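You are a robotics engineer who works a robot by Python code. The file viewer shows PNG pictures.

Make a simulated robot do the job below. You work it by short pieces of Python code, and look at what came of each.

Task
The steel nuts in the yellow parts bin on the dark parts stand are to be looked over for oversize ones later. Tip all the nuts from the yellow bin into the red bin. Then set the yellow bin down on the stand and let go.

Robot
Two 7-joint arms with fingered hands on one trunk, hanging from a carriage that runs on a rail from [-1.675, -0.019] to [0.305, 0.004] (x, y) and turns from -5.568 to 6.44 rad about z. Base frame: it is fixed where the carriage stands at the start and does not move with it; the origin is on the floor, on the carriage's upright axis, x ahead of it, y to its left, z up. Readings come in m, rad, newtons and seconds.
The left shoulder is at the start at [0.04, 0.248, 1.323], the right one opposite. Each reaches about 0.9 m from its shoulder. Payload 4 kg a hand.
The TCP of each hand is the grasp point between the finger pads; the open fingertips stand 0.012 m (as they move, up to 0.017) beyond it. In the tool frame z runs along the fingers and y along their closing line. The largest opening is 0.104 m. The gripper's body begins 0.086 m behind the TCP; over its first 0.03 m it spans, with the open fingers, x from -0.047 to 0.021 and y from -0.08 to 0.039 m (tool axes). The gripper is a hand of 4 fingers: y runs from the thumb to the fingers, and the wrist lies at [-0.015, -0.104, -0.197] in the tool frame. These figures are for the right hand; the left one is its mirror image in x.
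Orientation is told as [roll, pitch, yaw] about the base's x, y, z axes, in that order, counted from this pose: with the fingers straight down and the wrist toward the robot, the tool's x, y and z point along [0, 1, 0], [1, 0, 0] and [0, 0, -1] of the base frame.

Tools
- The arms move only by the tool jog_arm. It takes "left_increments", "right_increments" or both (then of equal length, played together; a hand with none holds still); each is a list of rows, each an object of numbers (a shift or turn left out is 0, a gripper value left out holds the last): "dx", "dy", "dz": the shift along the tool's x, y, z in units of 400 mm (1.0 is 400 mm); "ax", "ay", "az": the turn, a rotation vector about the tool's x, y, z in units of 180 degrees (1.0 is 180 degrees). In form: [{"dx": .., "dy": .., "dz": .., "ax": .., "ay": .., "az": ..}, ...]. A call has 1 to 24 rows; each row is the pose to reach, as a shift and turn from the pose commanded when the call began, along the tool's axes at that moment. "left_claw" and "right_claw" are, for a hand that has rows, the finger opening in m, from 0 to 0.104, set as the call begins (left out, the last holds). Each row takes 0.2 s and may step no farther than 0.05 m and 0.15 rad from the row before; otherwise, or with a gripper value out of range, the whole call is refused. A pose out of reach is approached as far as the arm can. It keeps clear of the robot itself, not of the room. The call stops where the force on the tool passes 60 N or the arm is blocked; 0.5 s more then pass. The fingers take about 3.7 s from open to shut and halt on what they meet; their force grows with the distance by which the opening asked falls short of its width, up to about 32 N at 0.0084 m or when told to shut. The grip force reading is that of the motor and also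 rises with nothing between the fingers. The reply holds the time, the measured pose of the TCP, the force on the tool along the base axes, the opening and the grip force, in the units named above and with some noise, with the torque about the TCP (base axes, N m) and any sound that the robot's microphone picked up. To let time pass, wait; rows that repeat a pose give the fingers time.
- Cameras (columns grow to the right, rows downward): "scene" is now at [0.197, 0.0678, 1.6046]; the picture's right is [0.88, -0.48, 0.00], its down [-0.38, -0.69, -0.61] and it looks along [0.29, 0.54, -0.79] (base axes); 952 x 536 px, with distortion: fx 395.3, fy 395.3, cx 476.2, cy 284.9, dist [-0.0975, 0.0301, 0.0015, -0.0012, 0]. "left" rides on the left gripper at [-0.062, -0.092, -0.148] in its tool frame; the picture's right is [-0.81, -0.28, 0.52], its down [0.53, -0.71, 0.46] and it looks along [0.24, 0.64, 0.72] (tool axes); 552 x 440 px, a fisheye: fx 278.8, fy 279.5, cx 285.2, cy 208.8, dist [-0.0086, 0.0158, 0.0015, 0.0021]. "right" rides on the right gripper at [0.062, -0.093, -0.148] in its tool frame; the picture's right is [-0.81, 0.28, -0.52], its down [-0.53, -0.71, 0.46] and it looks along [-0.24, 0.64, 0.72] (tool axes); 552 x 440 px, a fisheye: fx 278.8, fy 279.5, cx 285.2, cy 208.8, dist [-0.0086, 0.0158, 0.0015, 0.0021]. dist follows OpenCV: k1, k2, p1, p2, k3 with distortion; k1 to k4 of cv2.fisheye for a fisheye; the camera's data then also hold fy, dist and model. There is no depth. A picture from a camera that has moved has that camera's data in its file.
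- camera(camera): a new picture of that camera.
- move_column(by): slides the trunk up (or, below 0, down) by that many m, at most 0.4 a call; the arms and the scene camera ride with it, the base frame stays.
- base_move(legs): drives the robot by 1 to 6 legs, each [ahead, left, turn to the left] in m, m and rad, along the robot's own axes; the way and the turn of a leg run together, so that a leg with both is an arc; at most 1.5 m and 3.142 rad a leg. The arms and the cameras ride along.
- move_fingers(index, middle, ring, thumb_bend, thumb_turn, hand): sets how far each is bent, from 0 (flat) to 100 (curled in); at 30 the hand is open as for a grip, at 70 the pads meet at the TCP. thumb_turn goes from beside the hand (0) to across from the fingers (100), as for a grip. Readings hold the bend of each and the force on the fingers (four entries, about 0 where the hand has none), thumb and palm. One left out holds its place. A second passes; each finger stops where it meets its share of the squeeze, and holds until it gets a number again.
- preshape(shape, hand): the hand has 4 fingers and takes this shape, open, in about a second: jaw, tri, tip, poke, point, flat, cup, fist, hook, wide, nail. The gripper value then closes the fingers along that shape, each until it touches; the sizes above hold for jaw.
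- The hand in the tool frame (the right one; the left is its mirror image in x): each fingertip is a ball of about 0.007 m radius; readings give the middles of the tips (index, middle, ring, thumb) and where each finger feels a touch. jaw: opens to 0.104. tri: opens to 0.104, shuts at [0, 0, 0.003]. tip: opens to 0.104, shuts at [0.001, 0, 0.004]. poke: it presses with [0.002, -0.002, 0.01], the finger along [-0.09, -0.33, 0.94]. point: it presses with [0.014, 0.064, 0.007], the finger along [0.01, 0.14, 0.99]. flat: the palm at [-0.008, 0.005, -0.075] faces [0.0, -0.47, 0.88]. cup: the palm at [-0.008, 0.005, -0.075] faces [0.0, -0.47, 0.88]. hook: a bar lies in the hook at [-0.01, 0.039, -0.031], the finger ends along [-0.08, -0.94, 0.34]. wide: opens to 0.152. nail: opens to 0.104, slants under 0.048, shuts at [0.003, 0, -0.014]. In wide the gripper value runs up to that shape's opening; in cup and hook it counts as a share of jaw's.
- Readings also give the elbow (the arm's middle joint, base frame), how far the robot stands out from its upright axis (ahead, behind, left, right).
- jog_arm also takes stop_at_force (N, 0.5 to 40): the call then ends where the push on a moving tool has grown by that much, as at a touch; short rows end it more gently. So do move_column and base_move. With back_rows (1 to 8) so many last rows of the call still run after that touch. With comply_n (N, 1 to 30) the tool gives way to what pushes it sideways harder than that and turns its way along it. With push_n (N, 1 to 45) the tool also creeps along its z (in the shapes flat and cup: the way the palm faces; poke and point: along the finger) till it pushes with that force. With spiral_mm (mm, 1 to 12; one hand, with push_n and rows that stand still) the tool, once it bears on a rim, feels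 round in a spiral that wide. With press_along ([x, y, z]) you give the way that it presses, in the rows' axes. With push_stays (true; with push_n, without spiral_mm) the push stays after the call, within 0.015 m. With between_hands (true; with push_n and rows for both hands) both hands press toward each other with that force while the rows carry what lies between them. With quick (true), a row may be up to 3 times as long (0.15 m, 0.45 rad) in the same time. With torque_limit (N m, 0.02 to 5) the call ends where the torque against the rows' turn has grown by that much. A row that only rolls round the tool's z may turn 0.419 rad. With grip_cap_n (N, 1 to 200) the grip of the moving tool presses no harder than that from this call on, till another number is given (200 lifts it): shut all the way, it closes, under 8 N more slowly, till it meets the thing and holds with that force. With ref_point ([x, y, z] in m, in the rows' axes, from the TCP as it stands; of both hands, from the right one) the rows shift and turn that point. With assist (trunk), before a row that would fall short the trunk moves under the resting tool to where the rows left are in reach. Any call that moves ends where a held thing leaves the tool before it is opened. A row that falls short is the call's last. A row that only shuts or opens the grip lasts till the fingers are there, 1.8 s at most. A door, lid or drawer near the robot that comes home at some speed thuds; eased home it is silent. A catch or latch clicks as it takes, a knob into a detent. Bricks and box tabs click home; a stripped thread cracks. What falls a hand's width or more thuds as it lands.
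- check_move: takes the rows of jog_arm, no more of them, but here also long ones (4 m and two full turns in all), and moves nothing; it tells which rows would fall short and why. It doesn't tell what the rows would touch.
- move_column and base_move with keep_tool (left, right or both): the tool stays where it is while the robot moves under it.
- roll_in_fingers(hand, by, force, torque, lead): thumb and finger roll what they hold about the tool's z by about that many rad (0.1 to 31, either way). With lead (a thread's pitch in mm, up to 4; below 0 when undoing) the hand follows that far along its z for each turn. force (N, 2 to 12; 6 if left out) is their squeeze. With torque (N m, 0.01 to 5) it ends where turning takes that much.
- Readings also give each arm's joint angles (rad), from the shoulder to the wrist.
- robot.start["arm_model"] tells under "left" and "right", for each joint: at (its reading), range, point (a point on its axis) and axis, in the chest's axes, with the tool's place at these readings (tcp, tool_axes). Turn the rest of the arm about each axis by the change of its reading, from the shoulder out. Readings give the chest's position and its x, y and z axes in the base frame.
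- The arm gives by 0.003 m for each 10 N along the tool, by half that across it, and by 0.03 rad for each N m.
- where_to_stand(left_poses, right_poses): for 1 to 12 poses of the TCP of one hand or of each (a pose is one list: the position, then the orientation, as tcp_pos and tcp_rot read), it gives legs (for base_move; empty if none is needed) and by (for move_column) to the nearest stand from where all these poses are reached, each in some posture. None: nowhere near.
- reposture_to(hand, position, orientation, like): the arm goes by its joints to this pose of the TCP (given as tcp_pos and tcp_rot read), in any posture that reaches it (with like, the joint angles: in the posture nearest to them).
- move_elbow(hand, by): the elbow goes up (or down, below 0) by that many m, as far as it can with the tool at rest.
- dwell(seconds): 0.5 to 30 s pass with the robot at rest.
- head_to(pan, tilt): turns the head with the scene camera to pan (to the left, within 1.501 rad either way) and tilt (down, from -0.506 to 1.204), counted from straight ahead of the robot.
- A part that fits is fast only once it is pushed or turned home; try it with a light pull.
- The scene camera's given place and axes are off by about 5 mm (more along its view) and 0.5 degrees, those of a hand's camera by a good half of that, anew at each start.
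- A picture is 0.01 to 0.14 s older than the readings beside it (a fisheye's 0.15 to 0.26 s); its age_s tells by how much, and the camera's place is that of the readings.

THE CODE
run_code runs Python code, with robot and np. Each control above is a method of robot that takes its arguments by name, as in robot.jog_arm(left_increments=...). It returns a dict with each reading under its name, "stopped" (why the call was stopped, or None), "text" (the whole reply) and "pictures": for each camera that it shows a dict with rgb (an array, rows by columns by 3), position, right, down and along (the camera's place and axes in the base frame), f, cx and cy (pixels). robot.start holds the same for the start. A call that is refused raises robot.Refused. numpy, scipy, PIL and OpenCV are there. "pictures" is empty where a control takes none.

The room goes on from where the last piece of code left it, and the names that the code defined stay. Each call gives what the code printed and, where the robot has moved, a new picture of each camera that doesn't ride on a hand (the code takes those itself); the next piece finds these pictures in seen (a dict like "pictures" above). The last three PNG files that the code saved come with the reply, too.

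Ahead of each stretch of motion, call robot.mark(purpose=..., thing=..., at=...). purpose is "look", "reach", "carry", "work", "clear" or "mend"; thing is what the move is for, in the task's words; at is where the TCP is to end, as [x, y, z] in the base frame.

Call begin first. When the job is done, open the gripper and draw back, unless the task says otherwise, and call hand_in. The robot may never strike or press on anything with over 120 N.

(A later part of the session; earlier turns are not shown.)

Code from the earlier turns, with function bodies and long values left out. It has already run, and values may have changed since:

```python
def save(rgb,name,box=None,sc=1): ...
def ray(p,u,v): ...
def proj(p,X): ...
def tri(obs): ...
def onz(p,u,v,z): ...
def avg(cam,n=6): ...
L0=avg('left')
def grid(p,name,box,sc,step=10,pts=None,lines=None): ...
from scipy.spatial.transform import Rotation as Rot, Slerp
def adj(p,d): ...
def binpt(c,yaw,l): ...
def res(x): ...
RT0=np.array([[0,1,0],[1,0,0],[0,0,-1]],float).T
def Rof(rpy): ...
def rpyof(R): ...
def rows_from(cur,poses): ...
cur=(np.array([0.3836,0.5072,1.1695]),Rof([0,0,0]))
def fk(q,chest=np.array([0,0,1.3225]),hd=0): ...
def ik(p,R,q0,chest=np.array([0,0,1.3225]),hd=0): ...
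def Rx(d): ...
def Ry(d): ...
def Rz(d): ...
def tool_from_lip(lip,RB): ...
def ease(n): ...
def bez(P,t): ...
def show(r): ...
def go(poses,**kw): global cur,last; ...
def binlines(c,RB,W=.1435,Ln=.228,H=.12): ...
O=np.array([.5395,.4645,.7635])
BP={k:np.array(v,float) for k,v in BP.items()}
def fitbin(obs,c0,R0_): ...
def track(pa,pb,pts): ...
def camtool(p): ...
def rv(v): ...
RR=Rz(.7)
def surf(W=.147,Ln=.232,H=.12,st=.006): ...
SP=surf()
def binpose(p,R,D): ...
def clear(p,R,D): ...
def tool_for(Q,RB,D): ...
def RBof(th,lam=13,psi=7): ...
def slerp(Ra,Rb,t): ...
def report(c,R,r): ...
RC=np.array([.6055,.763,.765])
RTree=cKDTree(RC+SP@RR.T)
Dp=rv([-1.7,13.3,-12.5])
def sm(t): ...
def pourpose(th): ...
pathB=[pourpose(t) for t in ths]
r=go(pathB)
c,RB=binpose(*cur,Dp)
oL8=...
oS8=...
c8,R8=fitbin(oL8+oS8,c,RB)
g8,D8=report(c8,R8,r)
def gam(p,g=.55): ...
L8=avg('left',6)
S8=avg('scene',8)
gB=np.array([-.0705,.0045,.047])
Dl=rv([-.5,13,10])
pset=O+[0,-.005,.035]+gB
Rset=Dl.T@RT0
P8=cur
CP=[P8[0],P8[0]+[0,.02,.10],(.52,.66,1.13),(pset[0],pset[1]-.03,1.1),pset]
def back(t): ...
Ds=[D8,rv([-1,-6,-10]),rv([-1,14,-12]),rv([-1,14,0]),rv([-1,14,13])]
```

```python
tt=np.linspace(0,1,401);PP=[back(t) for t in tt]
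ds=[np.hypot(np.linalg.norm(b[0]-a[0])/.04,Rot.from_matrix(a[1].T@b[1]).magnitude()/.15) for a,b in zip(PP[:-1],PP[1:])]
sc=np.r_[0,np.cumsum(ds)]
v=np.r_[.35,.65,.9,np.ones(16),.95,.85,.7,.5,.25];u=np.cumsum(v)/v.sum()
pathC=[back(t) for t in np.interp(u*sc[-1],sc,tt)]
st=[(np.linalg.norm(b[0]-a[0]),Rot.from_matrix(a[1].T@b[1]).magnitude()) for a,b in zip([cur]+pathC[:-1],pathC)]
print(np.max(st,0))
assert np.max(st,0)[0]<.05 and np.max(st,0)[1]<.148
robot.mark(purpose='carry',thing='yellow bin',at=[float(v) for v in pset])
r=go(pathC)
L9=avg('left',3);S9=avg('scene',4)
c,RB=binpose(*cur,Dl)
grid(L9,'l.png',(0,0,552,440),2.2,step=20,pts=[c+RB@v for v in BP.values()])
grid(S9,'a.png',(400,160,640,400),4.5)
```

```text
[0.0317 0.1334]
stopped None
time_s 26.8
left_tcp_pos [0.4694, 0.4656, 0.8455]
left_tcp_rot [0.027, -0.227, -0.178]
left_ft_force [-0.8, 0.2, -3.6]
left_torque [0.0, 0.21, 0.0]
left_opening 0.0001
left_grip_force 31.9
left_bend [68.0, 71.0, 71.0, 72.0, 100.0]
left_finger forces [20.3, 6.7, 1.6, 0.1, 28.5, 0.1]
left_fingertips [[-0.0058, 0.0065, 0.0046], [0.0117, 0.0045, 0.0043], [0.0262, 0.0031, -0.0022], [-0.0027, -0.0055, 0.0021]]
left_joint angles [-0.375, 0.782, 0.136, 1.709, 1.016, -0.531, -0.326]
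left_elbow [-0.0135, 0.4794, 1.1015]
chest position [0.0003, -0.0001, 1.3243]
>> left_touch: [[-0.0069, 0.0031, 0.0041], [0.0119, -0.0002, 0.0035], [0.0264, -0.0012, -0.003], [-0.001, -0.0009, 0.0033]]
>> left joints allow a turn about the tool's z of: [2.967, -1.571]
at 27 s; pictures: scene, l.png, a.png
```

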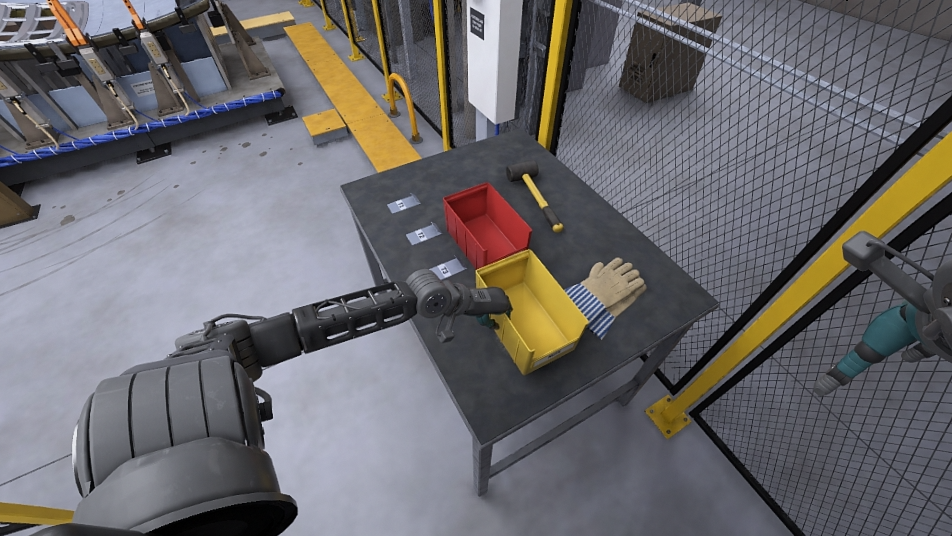

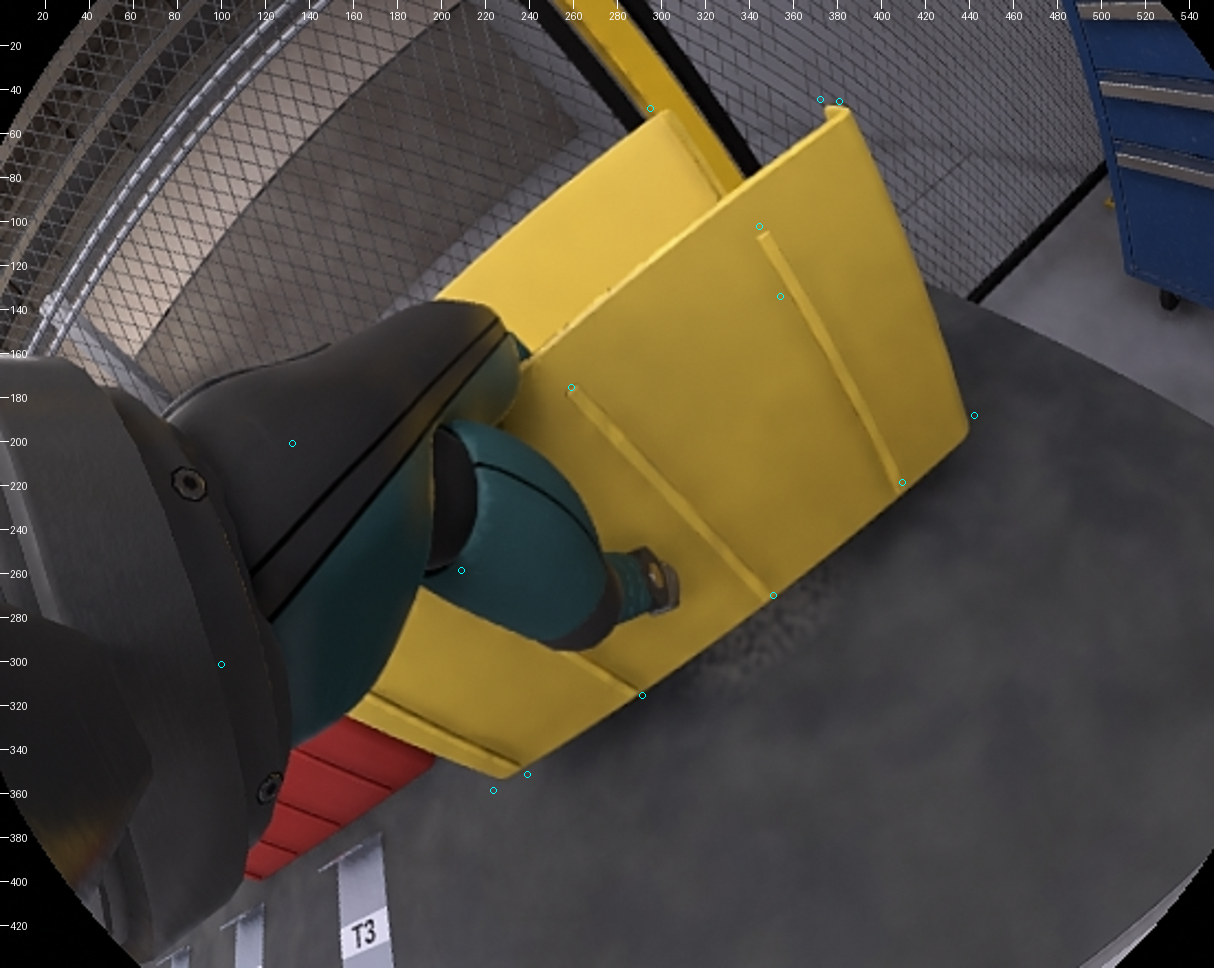

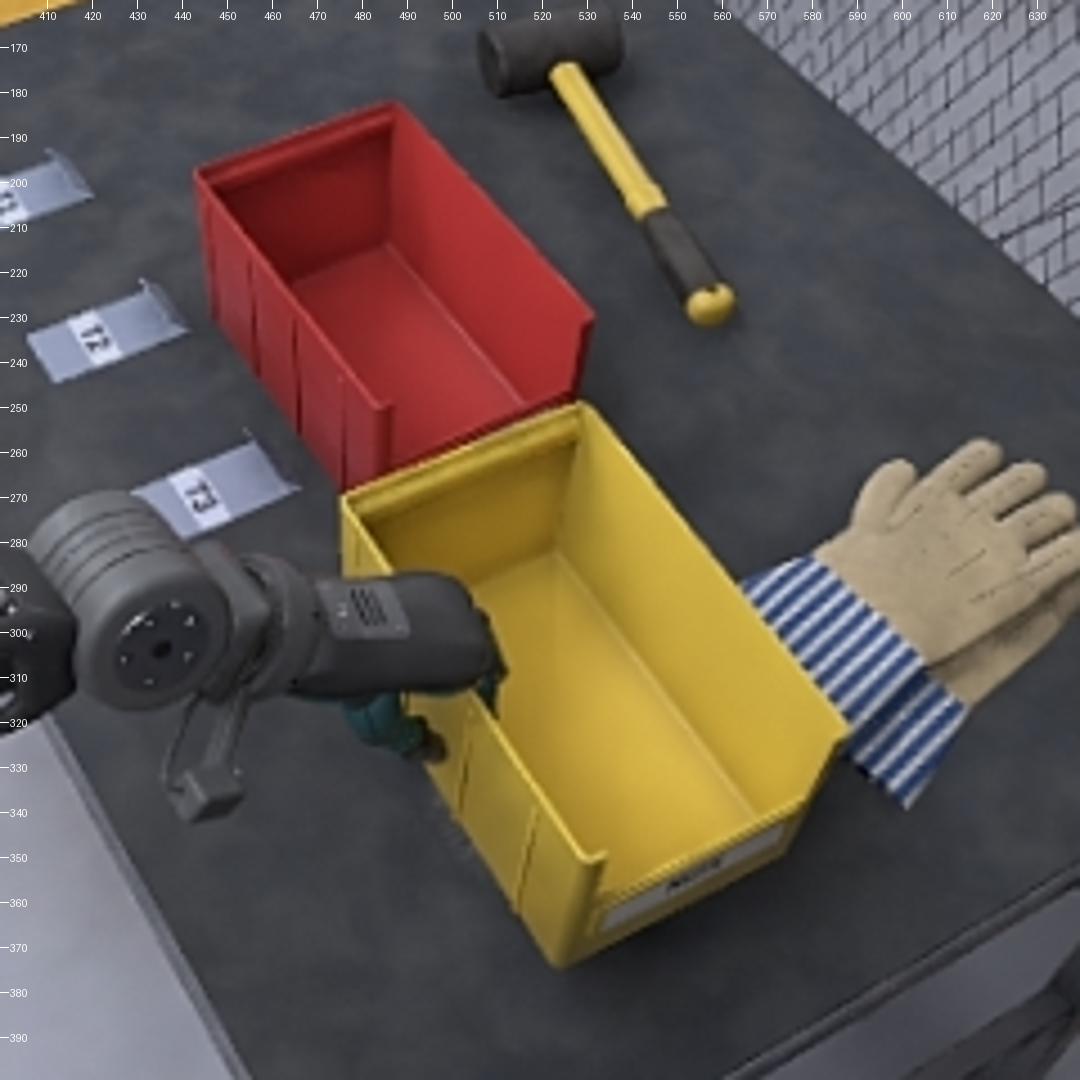

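```python
oL9=[(L9,'FFT',(302.5,49.5)),(L9,'r3t',(259,177.5)),(L9,'r4t',(346,105.5)),(L9,'r3b',(349,272)),(L9,'r4b',(408,222.5)),(L9,'r2b',(289,314.5)),(L9,'r1b',(235.5,348))]
oS9=[(S9,'FFT',(588.5,321.5)),(S9,'BFT',(529.5,248.3)),(S9,'BNT',(475,269.3)),(S9,'FNT',(530,352)),(S9,'FNB',(524,375))]
c9,R9=fitbin(oL9+oS9,c,RB)
g9,D9=report(c9,R9,r)
e=Rot.from_matrix(R9).as_euler('xyz',degrees=True)
assert abs(e[0])<5 and abs(e[1])<5
Rf=Rz(e[2])@R9.T@cur[1]
zt_=.7645+g9[2];print('expected touch',zt_)
p0,Rs=cur
pf=np.array([p0[0],p0[1],zt_-.004])
robot.mark(purpose='carry',thing='yellow bin',at=[float(p0[0]),float(p0[1]),float(zt_)])
zs=np.r_[np.linspace(p0[2],zt_+.005,7)[1:],zt_+.0025,zt_,zt_-.002,zt_-.004]
r=go([(np.array([p0[0],p0[1],z]),slerp(Rs,Rf,min(1,(i+1)/5))) for i,z in enumerate(zs)],stop_at_force=4)
L10=avg('left',3);S10=avg('scene',4)
grid(L10,'l.png',(0,0,552,440),2.2,step=20)
grid(S10,'a.png',(400,160,640,400),4.5)
```

```text
c [0.5414 0.4599 0.7973] rotvec deg [ 0.9814  0.2255 -1.4709] res 2.4 0.8
g [-0.0723  0.0047  0.0478] D [ 0.4079 13.4068  8.4014] th,lam,psi [ 0.9784  0.238  -1.4689] Q [0.5887 0.3446 0.8601]
expected touch 0.8123323987792429
stopped stopped in row 10 (left hand): the force on the tool changed by as much as was asked; the commanded pose now lies on the row's line, as far along as the tool got
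time_s 29.5
left_tcp_pos [0.4692, 0.4644, 0.8113]
left_tcp_rot [0.013, -0.237, -0.178]
left_ft_force [0.0, -0.6, -1.2]
left_torque [-0.02, 0.04, 0.03]
left_opening 0.0001
left_grip_force 32.1
left_bend [69.0, 71.0, 71.0, 72.0, 100.0]
left_finger forces [21.0, 9.2, 1.9, 0.0, 32.5, 0.0]
left_fingertips [[-0.0075, 0.0066, 0.0055], [0.0109, 0.004, 0.0026], [0.0275, 0.0038, -0.0013], [-0.0011, -0.005, 0.0022]]
left_joint angles [-0.332, 0.768, 0.058, 1.602, 1.101, -0.45, -0.429]
left_elbow [-0.0069, 0.4759, 1.0949]
chest position [0.0004, -0.0001, 1.3243]
>> left_touch: [[-0.008, 0.003, 0.004], [0.0104, 0.0002, 0.0014], [0.0259, -0.0011, -0.0025], [-0.001, -0.0005, 0.0033]]
>> left joints allow a turn about the tool's z of: [2.967, -1.396]
>> stopped in row 10 (left hand): the force on the tool changed by as much as was asked; the commanded pose now lies on the row's line, as far along as the tool got
at 29 s; pictures: scene, l.png, a.png
```

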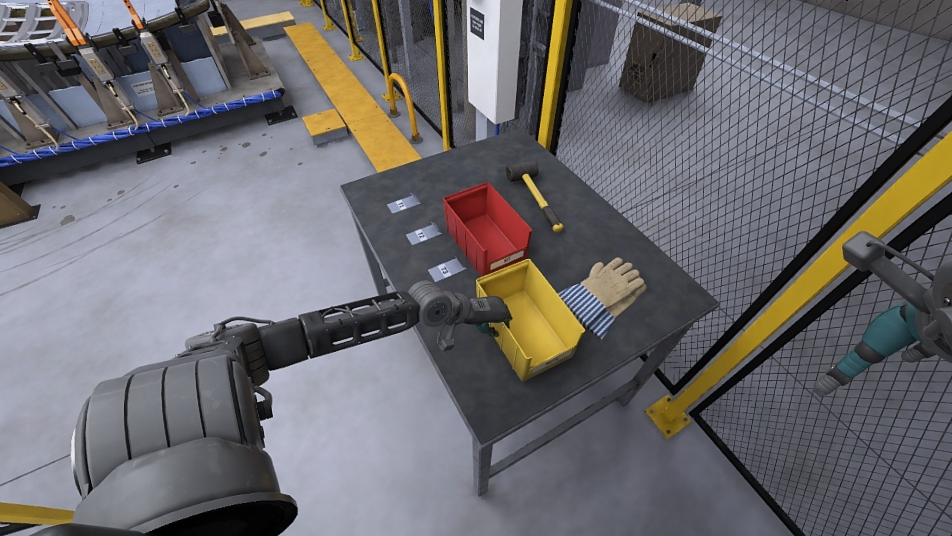

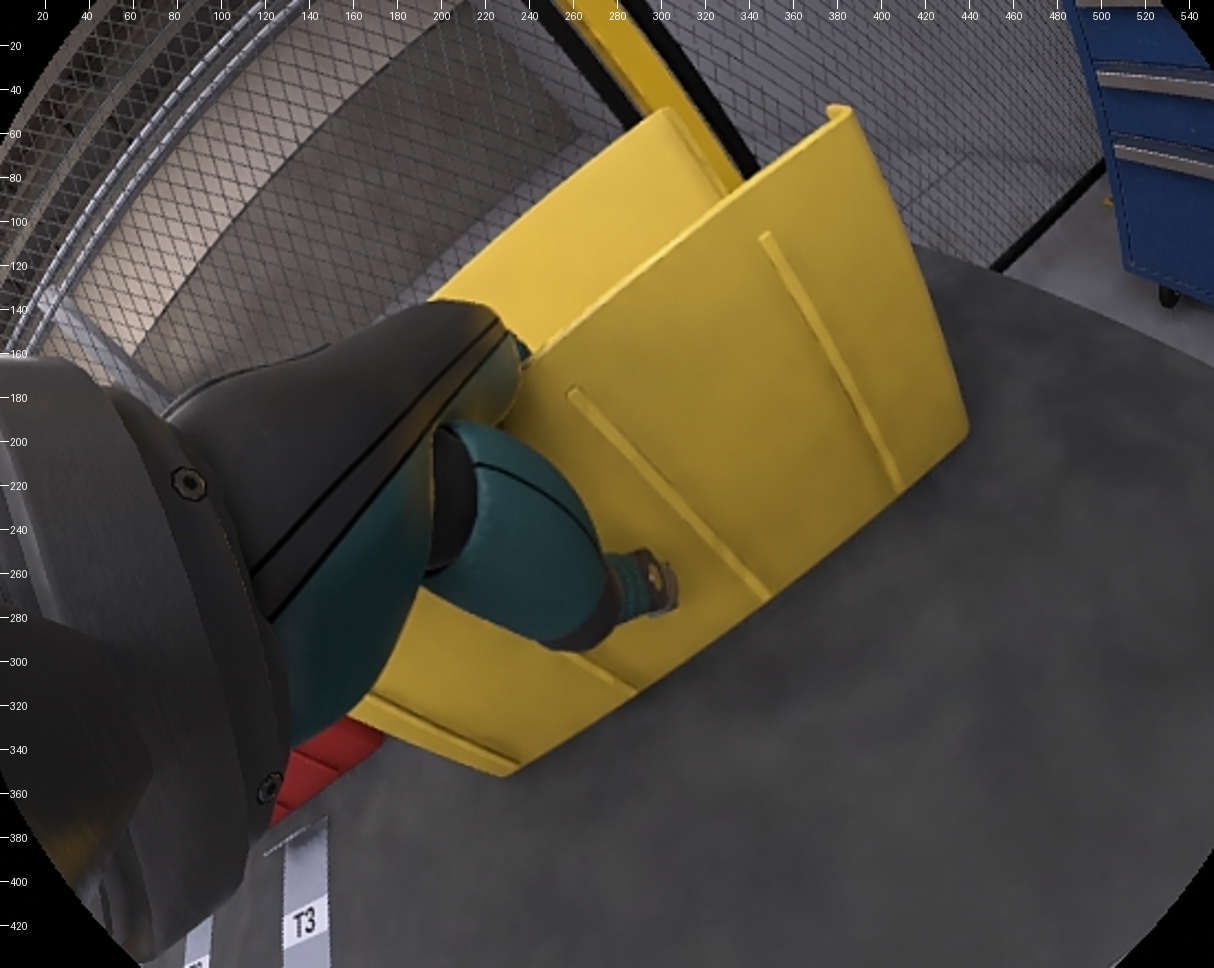

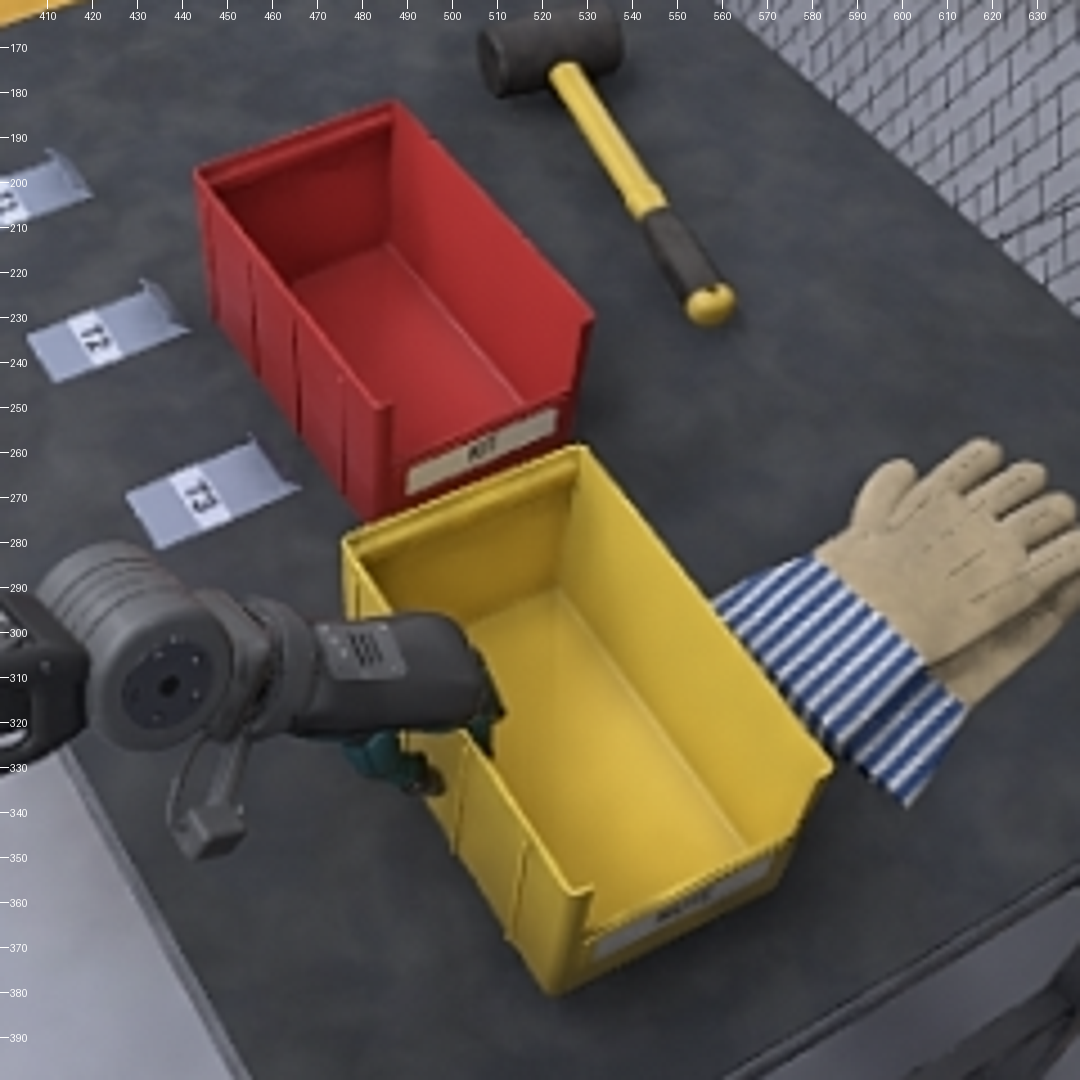

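```python
def camat(p,R):
    q=dict(L0);M=R@RT0.T
    q['position']=p+M@(L0['position']-np.array([0.3838,0.5076,1.1695]))
    for k in ['right','down','along']: q[k]=M@L0[k]
    return q
pend=np.array([.565,.70,1.09]);Rend=Rof([0,0,np.radians(25)])
cv=camat(pend,Rend);print(cv['position'])
grid(cv,'l.png',(0,0,552,440),2,step=20,lines=binlines(RC,RR,.144,.232)+binlines(O,np.eye(3),.144,.232))
p0,Rs=cur
CPd=[p0,p0+[-.003,0,.14],p0+[-.003,0,.22],p0+[0,0,.26],pend]
pathD=[(bez(CPd,t),slerp(Rs,Rend,sm(t))) for t in ease(19)]
for p,R in pathD: print(p,np.round(np.degrees(rpyof(R))))
print(robot.check_move(left_increments=rows_from(cur,pathD))['text'])
```

```text
[0.5086 0.6055 1.2368]
[0.4689 0.4644 0.8239] [  1. -14. -10.]
[0.4686 0.4644 0.8407] [  1. -13. -10.]
[0.4682 0.4644 0.861 ] [  1. -13.  -9.]
[0.4679 0.4645 0.8839] [  0. -13.  -8.]
[0.4677 0.4648 0.9083] [  0. -12.  -7.]
[0.4677 0.4654 0.9331] [  0. -11.  -4.]
[0.4682 0.467  0.9574] [ -0. -10.  -1.]
[0.4694 0.47   0.9805] [-0. -9.  2.]
[0.4717 0.4753 1.0016] [-1. -8.  6.]
[0.4754 0.4839 1.0203] [-1. -6.  9.]
[0.4808 0.4965 1.0364] [-1. -5. 13.]
[0.4881 0.5138 1.0499] [-1. -3. 16.]
[0.4975 0.5359 1.0609] [-0. -2. 19.]
[0.5085 0.5624 1.0697] [-0. -1. 21.]
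[0.5208 0.592  1.0766] [-0. -1. 23.]
[0.5335 0.6228 1.0817] [-0. -0. 24.]
[0.5457 0.6527 1.0855] [-0. -0. 25.]
[0.5565 0.6792 1.0882] [-0. -0. 25.]
[0.565 0.7   1.09 ] [ 0.  0. 25.]
every row is in reach
left fingertips at the last pose, as now bent (base frame): [[0.574, 0.696, 1.085], [0.566, 0.712, 1.087], [0.558, 0.726, 1.091], [0.562, 0.697, 1.088]]
at 29 s; pictures: scene, l.png
```

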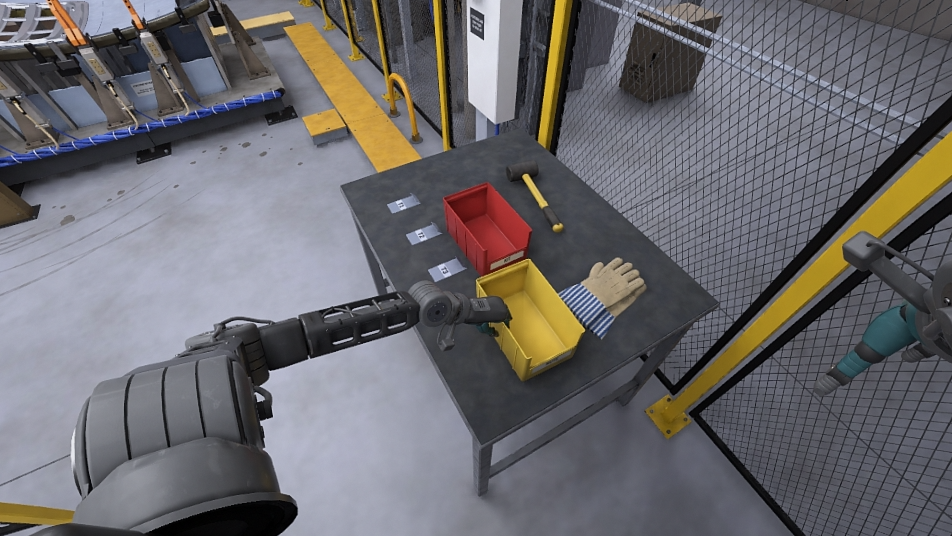

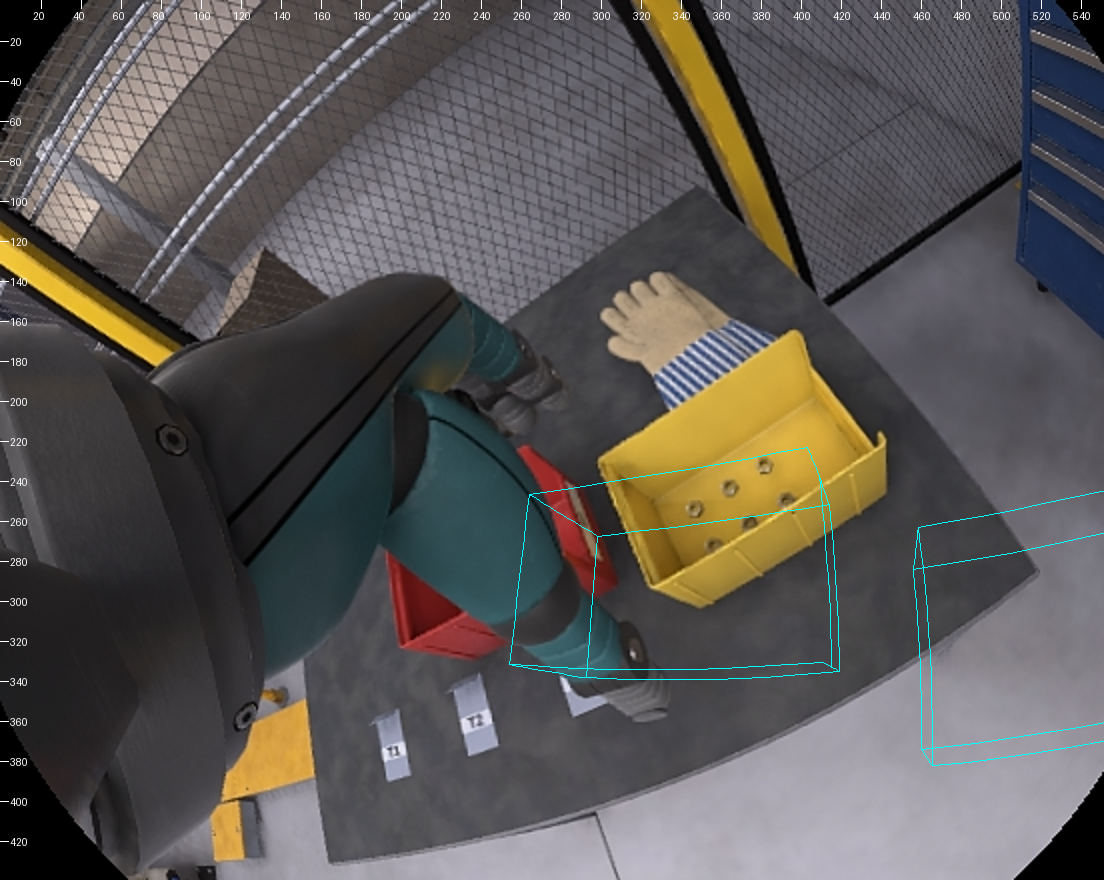

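```python
pend=np.array([.582,.67,1.11]);Rend=Rof([0,0,np.radians(12)])
CPd=[p0,p0+[-.003,0,.14],p0+[-.003,0,.22],p0+[0,0,.27],pend]
pathD=[(bez(CPd,t),slerp(Rs,Rend,sm(t))) for t in ease(16)]
robot.mark(purpose='clear',thing='yellow bin',at=[float(v) for v in pend])
r=go([cur],left_claw=.04)
assert r['left_opening']>.025
r=go(pathD,left_claw=.08)
L11=avg('left',5);S11=avg('scene',5)
grid(L11,'l.png',(0,0,552,440),2.2,step=20)
grid(gam(L11,.8),'b.png',(280,230,430,370),7)
grid(S11,'a.png',(330,110,740,510),2.7,step=20)
```

```text
stopped None
time_s 31.4
left_tcp_pos [0.4691, 0.4645, 0.8112]
left_tcp_rot [0.011, -0.236, -0.175]
left_ft_force [0.0, -0.1, 0.1]
left_torque [0.01, 0.03, -0.02]
left_opening 0.0399
left_grip_force 0.2
left_bend [55.0, 55.0, 55.0, 55.0, 100.0]
left_finger forces [0.0, 0.0, 0.0, 0.0, 0.1, 0.0]
left_fingertips [[-0.0063, 0.0276, 0.0042], [0.0116, 0.0266, 0.0045], [0.0273, 0.0275, -0.0003], [-0.0002, -0.0279, 0.0033]]
left_joint angles [-0.332, 0.768, 0.058, 1.602, 1.101, -0.45, -0.429]
left_elbow [-0.0059, 0.4752, 1.0958]
chest position [0.0005, 0.0001, 1.3243]
>> left_mean force: [-0.27, -0.04, -0.07]
>> right_mean force: [-0.05, -0.14, -0.21]
>> left joints allow a turn about the tool's z of: [2.967, -1.222]
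stopped None
time_s 35.2
left_tcp_pos [0.5814, 0.6713, 1.1083]
left_tcp_rot [0.001, 0.008, 0.209]
left_ft_force [0.3, 0.5, 0.3]
left_torque [0.02, -0.03, 0.01]
left_opening 0.0795
left_grip_force 0.1
left_bend [39.0, 40.0, 39.0, 39.0, 99.0]
left_finger forces [0.1, 0.0, 0.0, 0.1, 0.0, 0.0]
left_fingertips [[-0.0062, 0.0463, 0.0037], [0.0107, 0.047, 0.0036], [0.0269, 0.0476, -0.0003], [-0.0007, -0.048, 0.0028]]
left_joint angles [0.681, 1.07, -0.162, 1.124, 1.023, -1.239, -0.124]
left_elbow [0.1656, 0.5305, 1.2152]
chest position [0.0003, -0.0, 1.3243]
>> left joints allow a turn about the tool's z of: [0.698, -1.92]
at 35 s; pictures: scene, l.png, b.png, a.png
```

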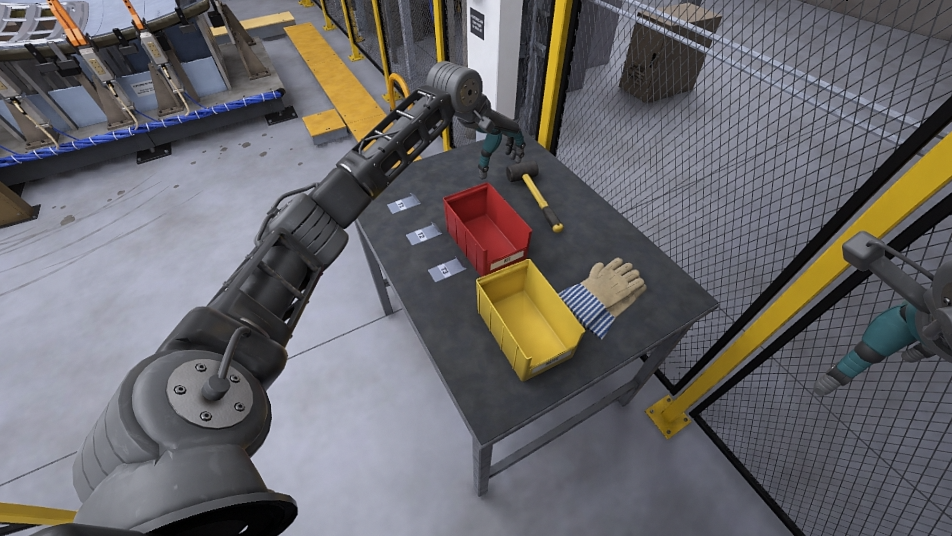

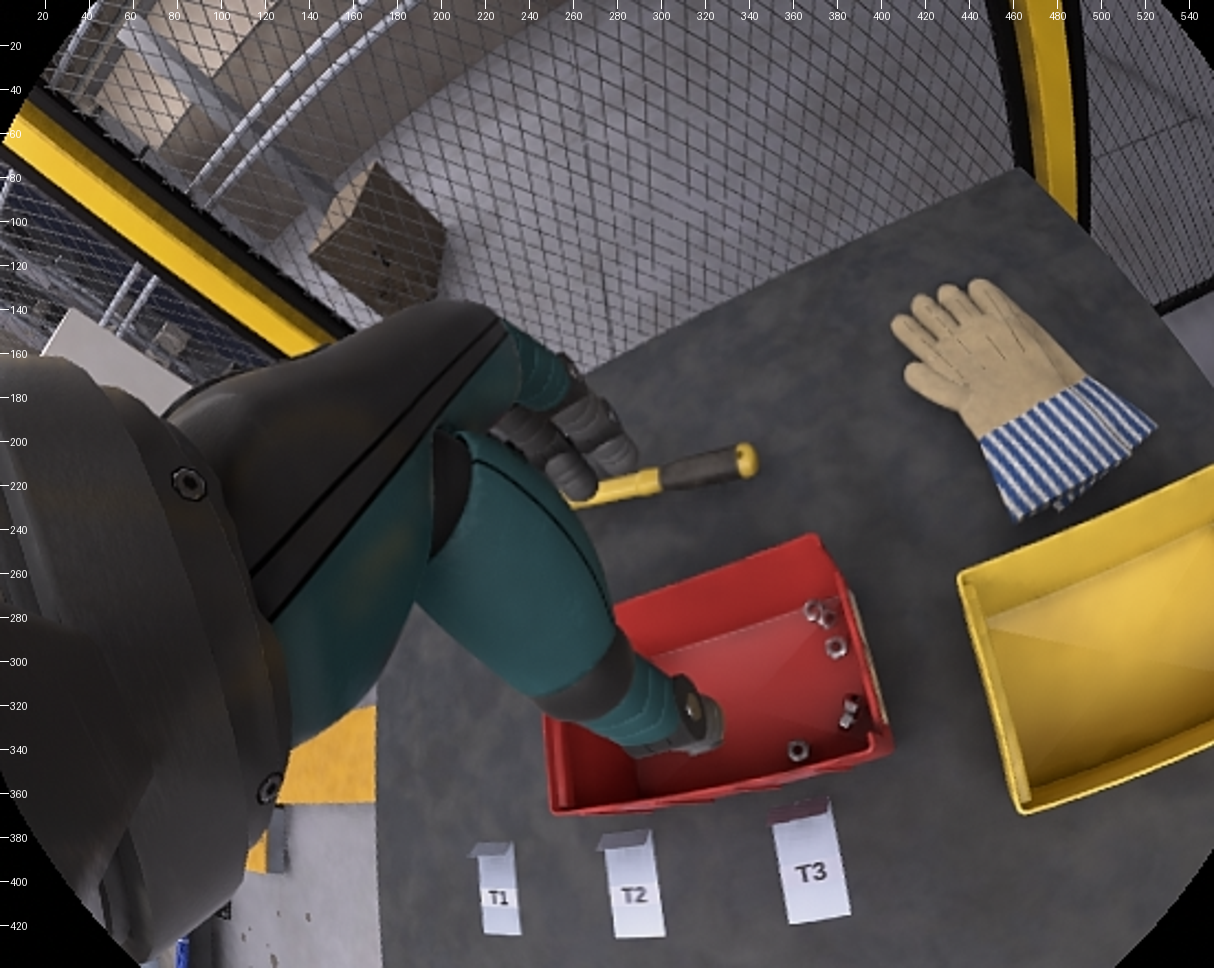

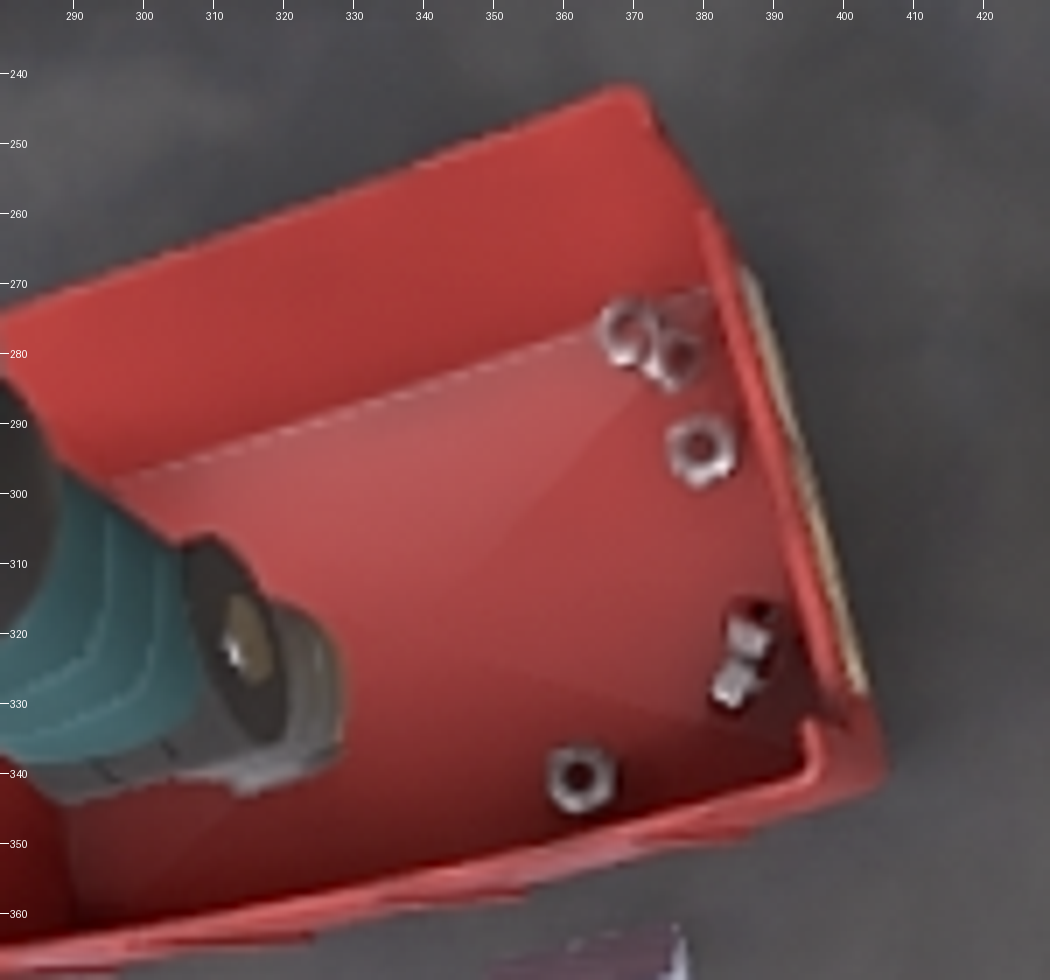

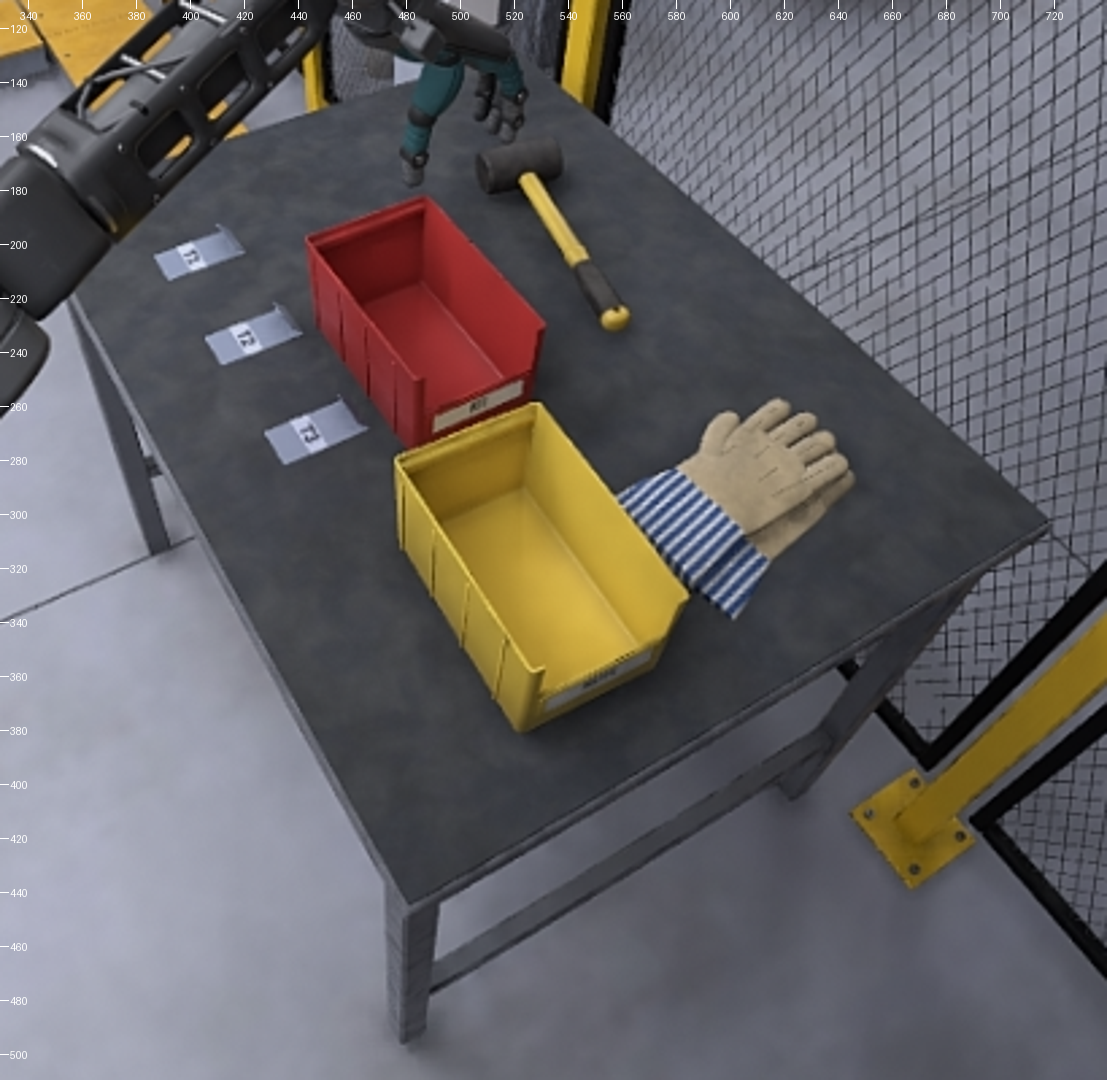

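```python
L12=avg('left',10)
grid(gam(L12,.7),'b.png',(352,305,402,350),20,step=5)
for uv in [(388.5,315),(385.5,324),(383,331.5),(357.5,340.5),(367.5,340.5)]: print(onz(L12,*uv,.778))
```

```text
[0.5886 0.6683 0.778 ]
[0.5749 0.6768 0.778 ]
[0.5635 0.6837 0.778 ]
[0.5596 0.7305 0.778 ]
[0.5553 0.7132 0.778 ]
at 35 s; pictures: b.png
```

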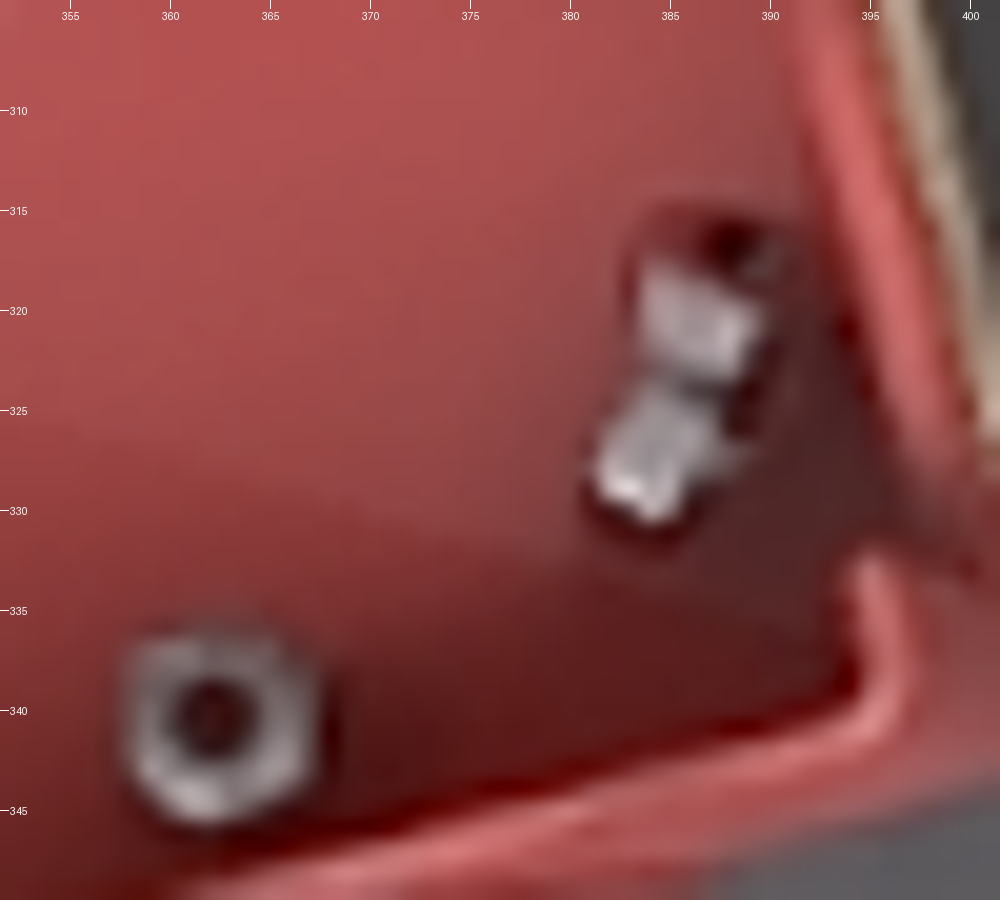

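Request:
hand_in()

```text
Handed in.
```

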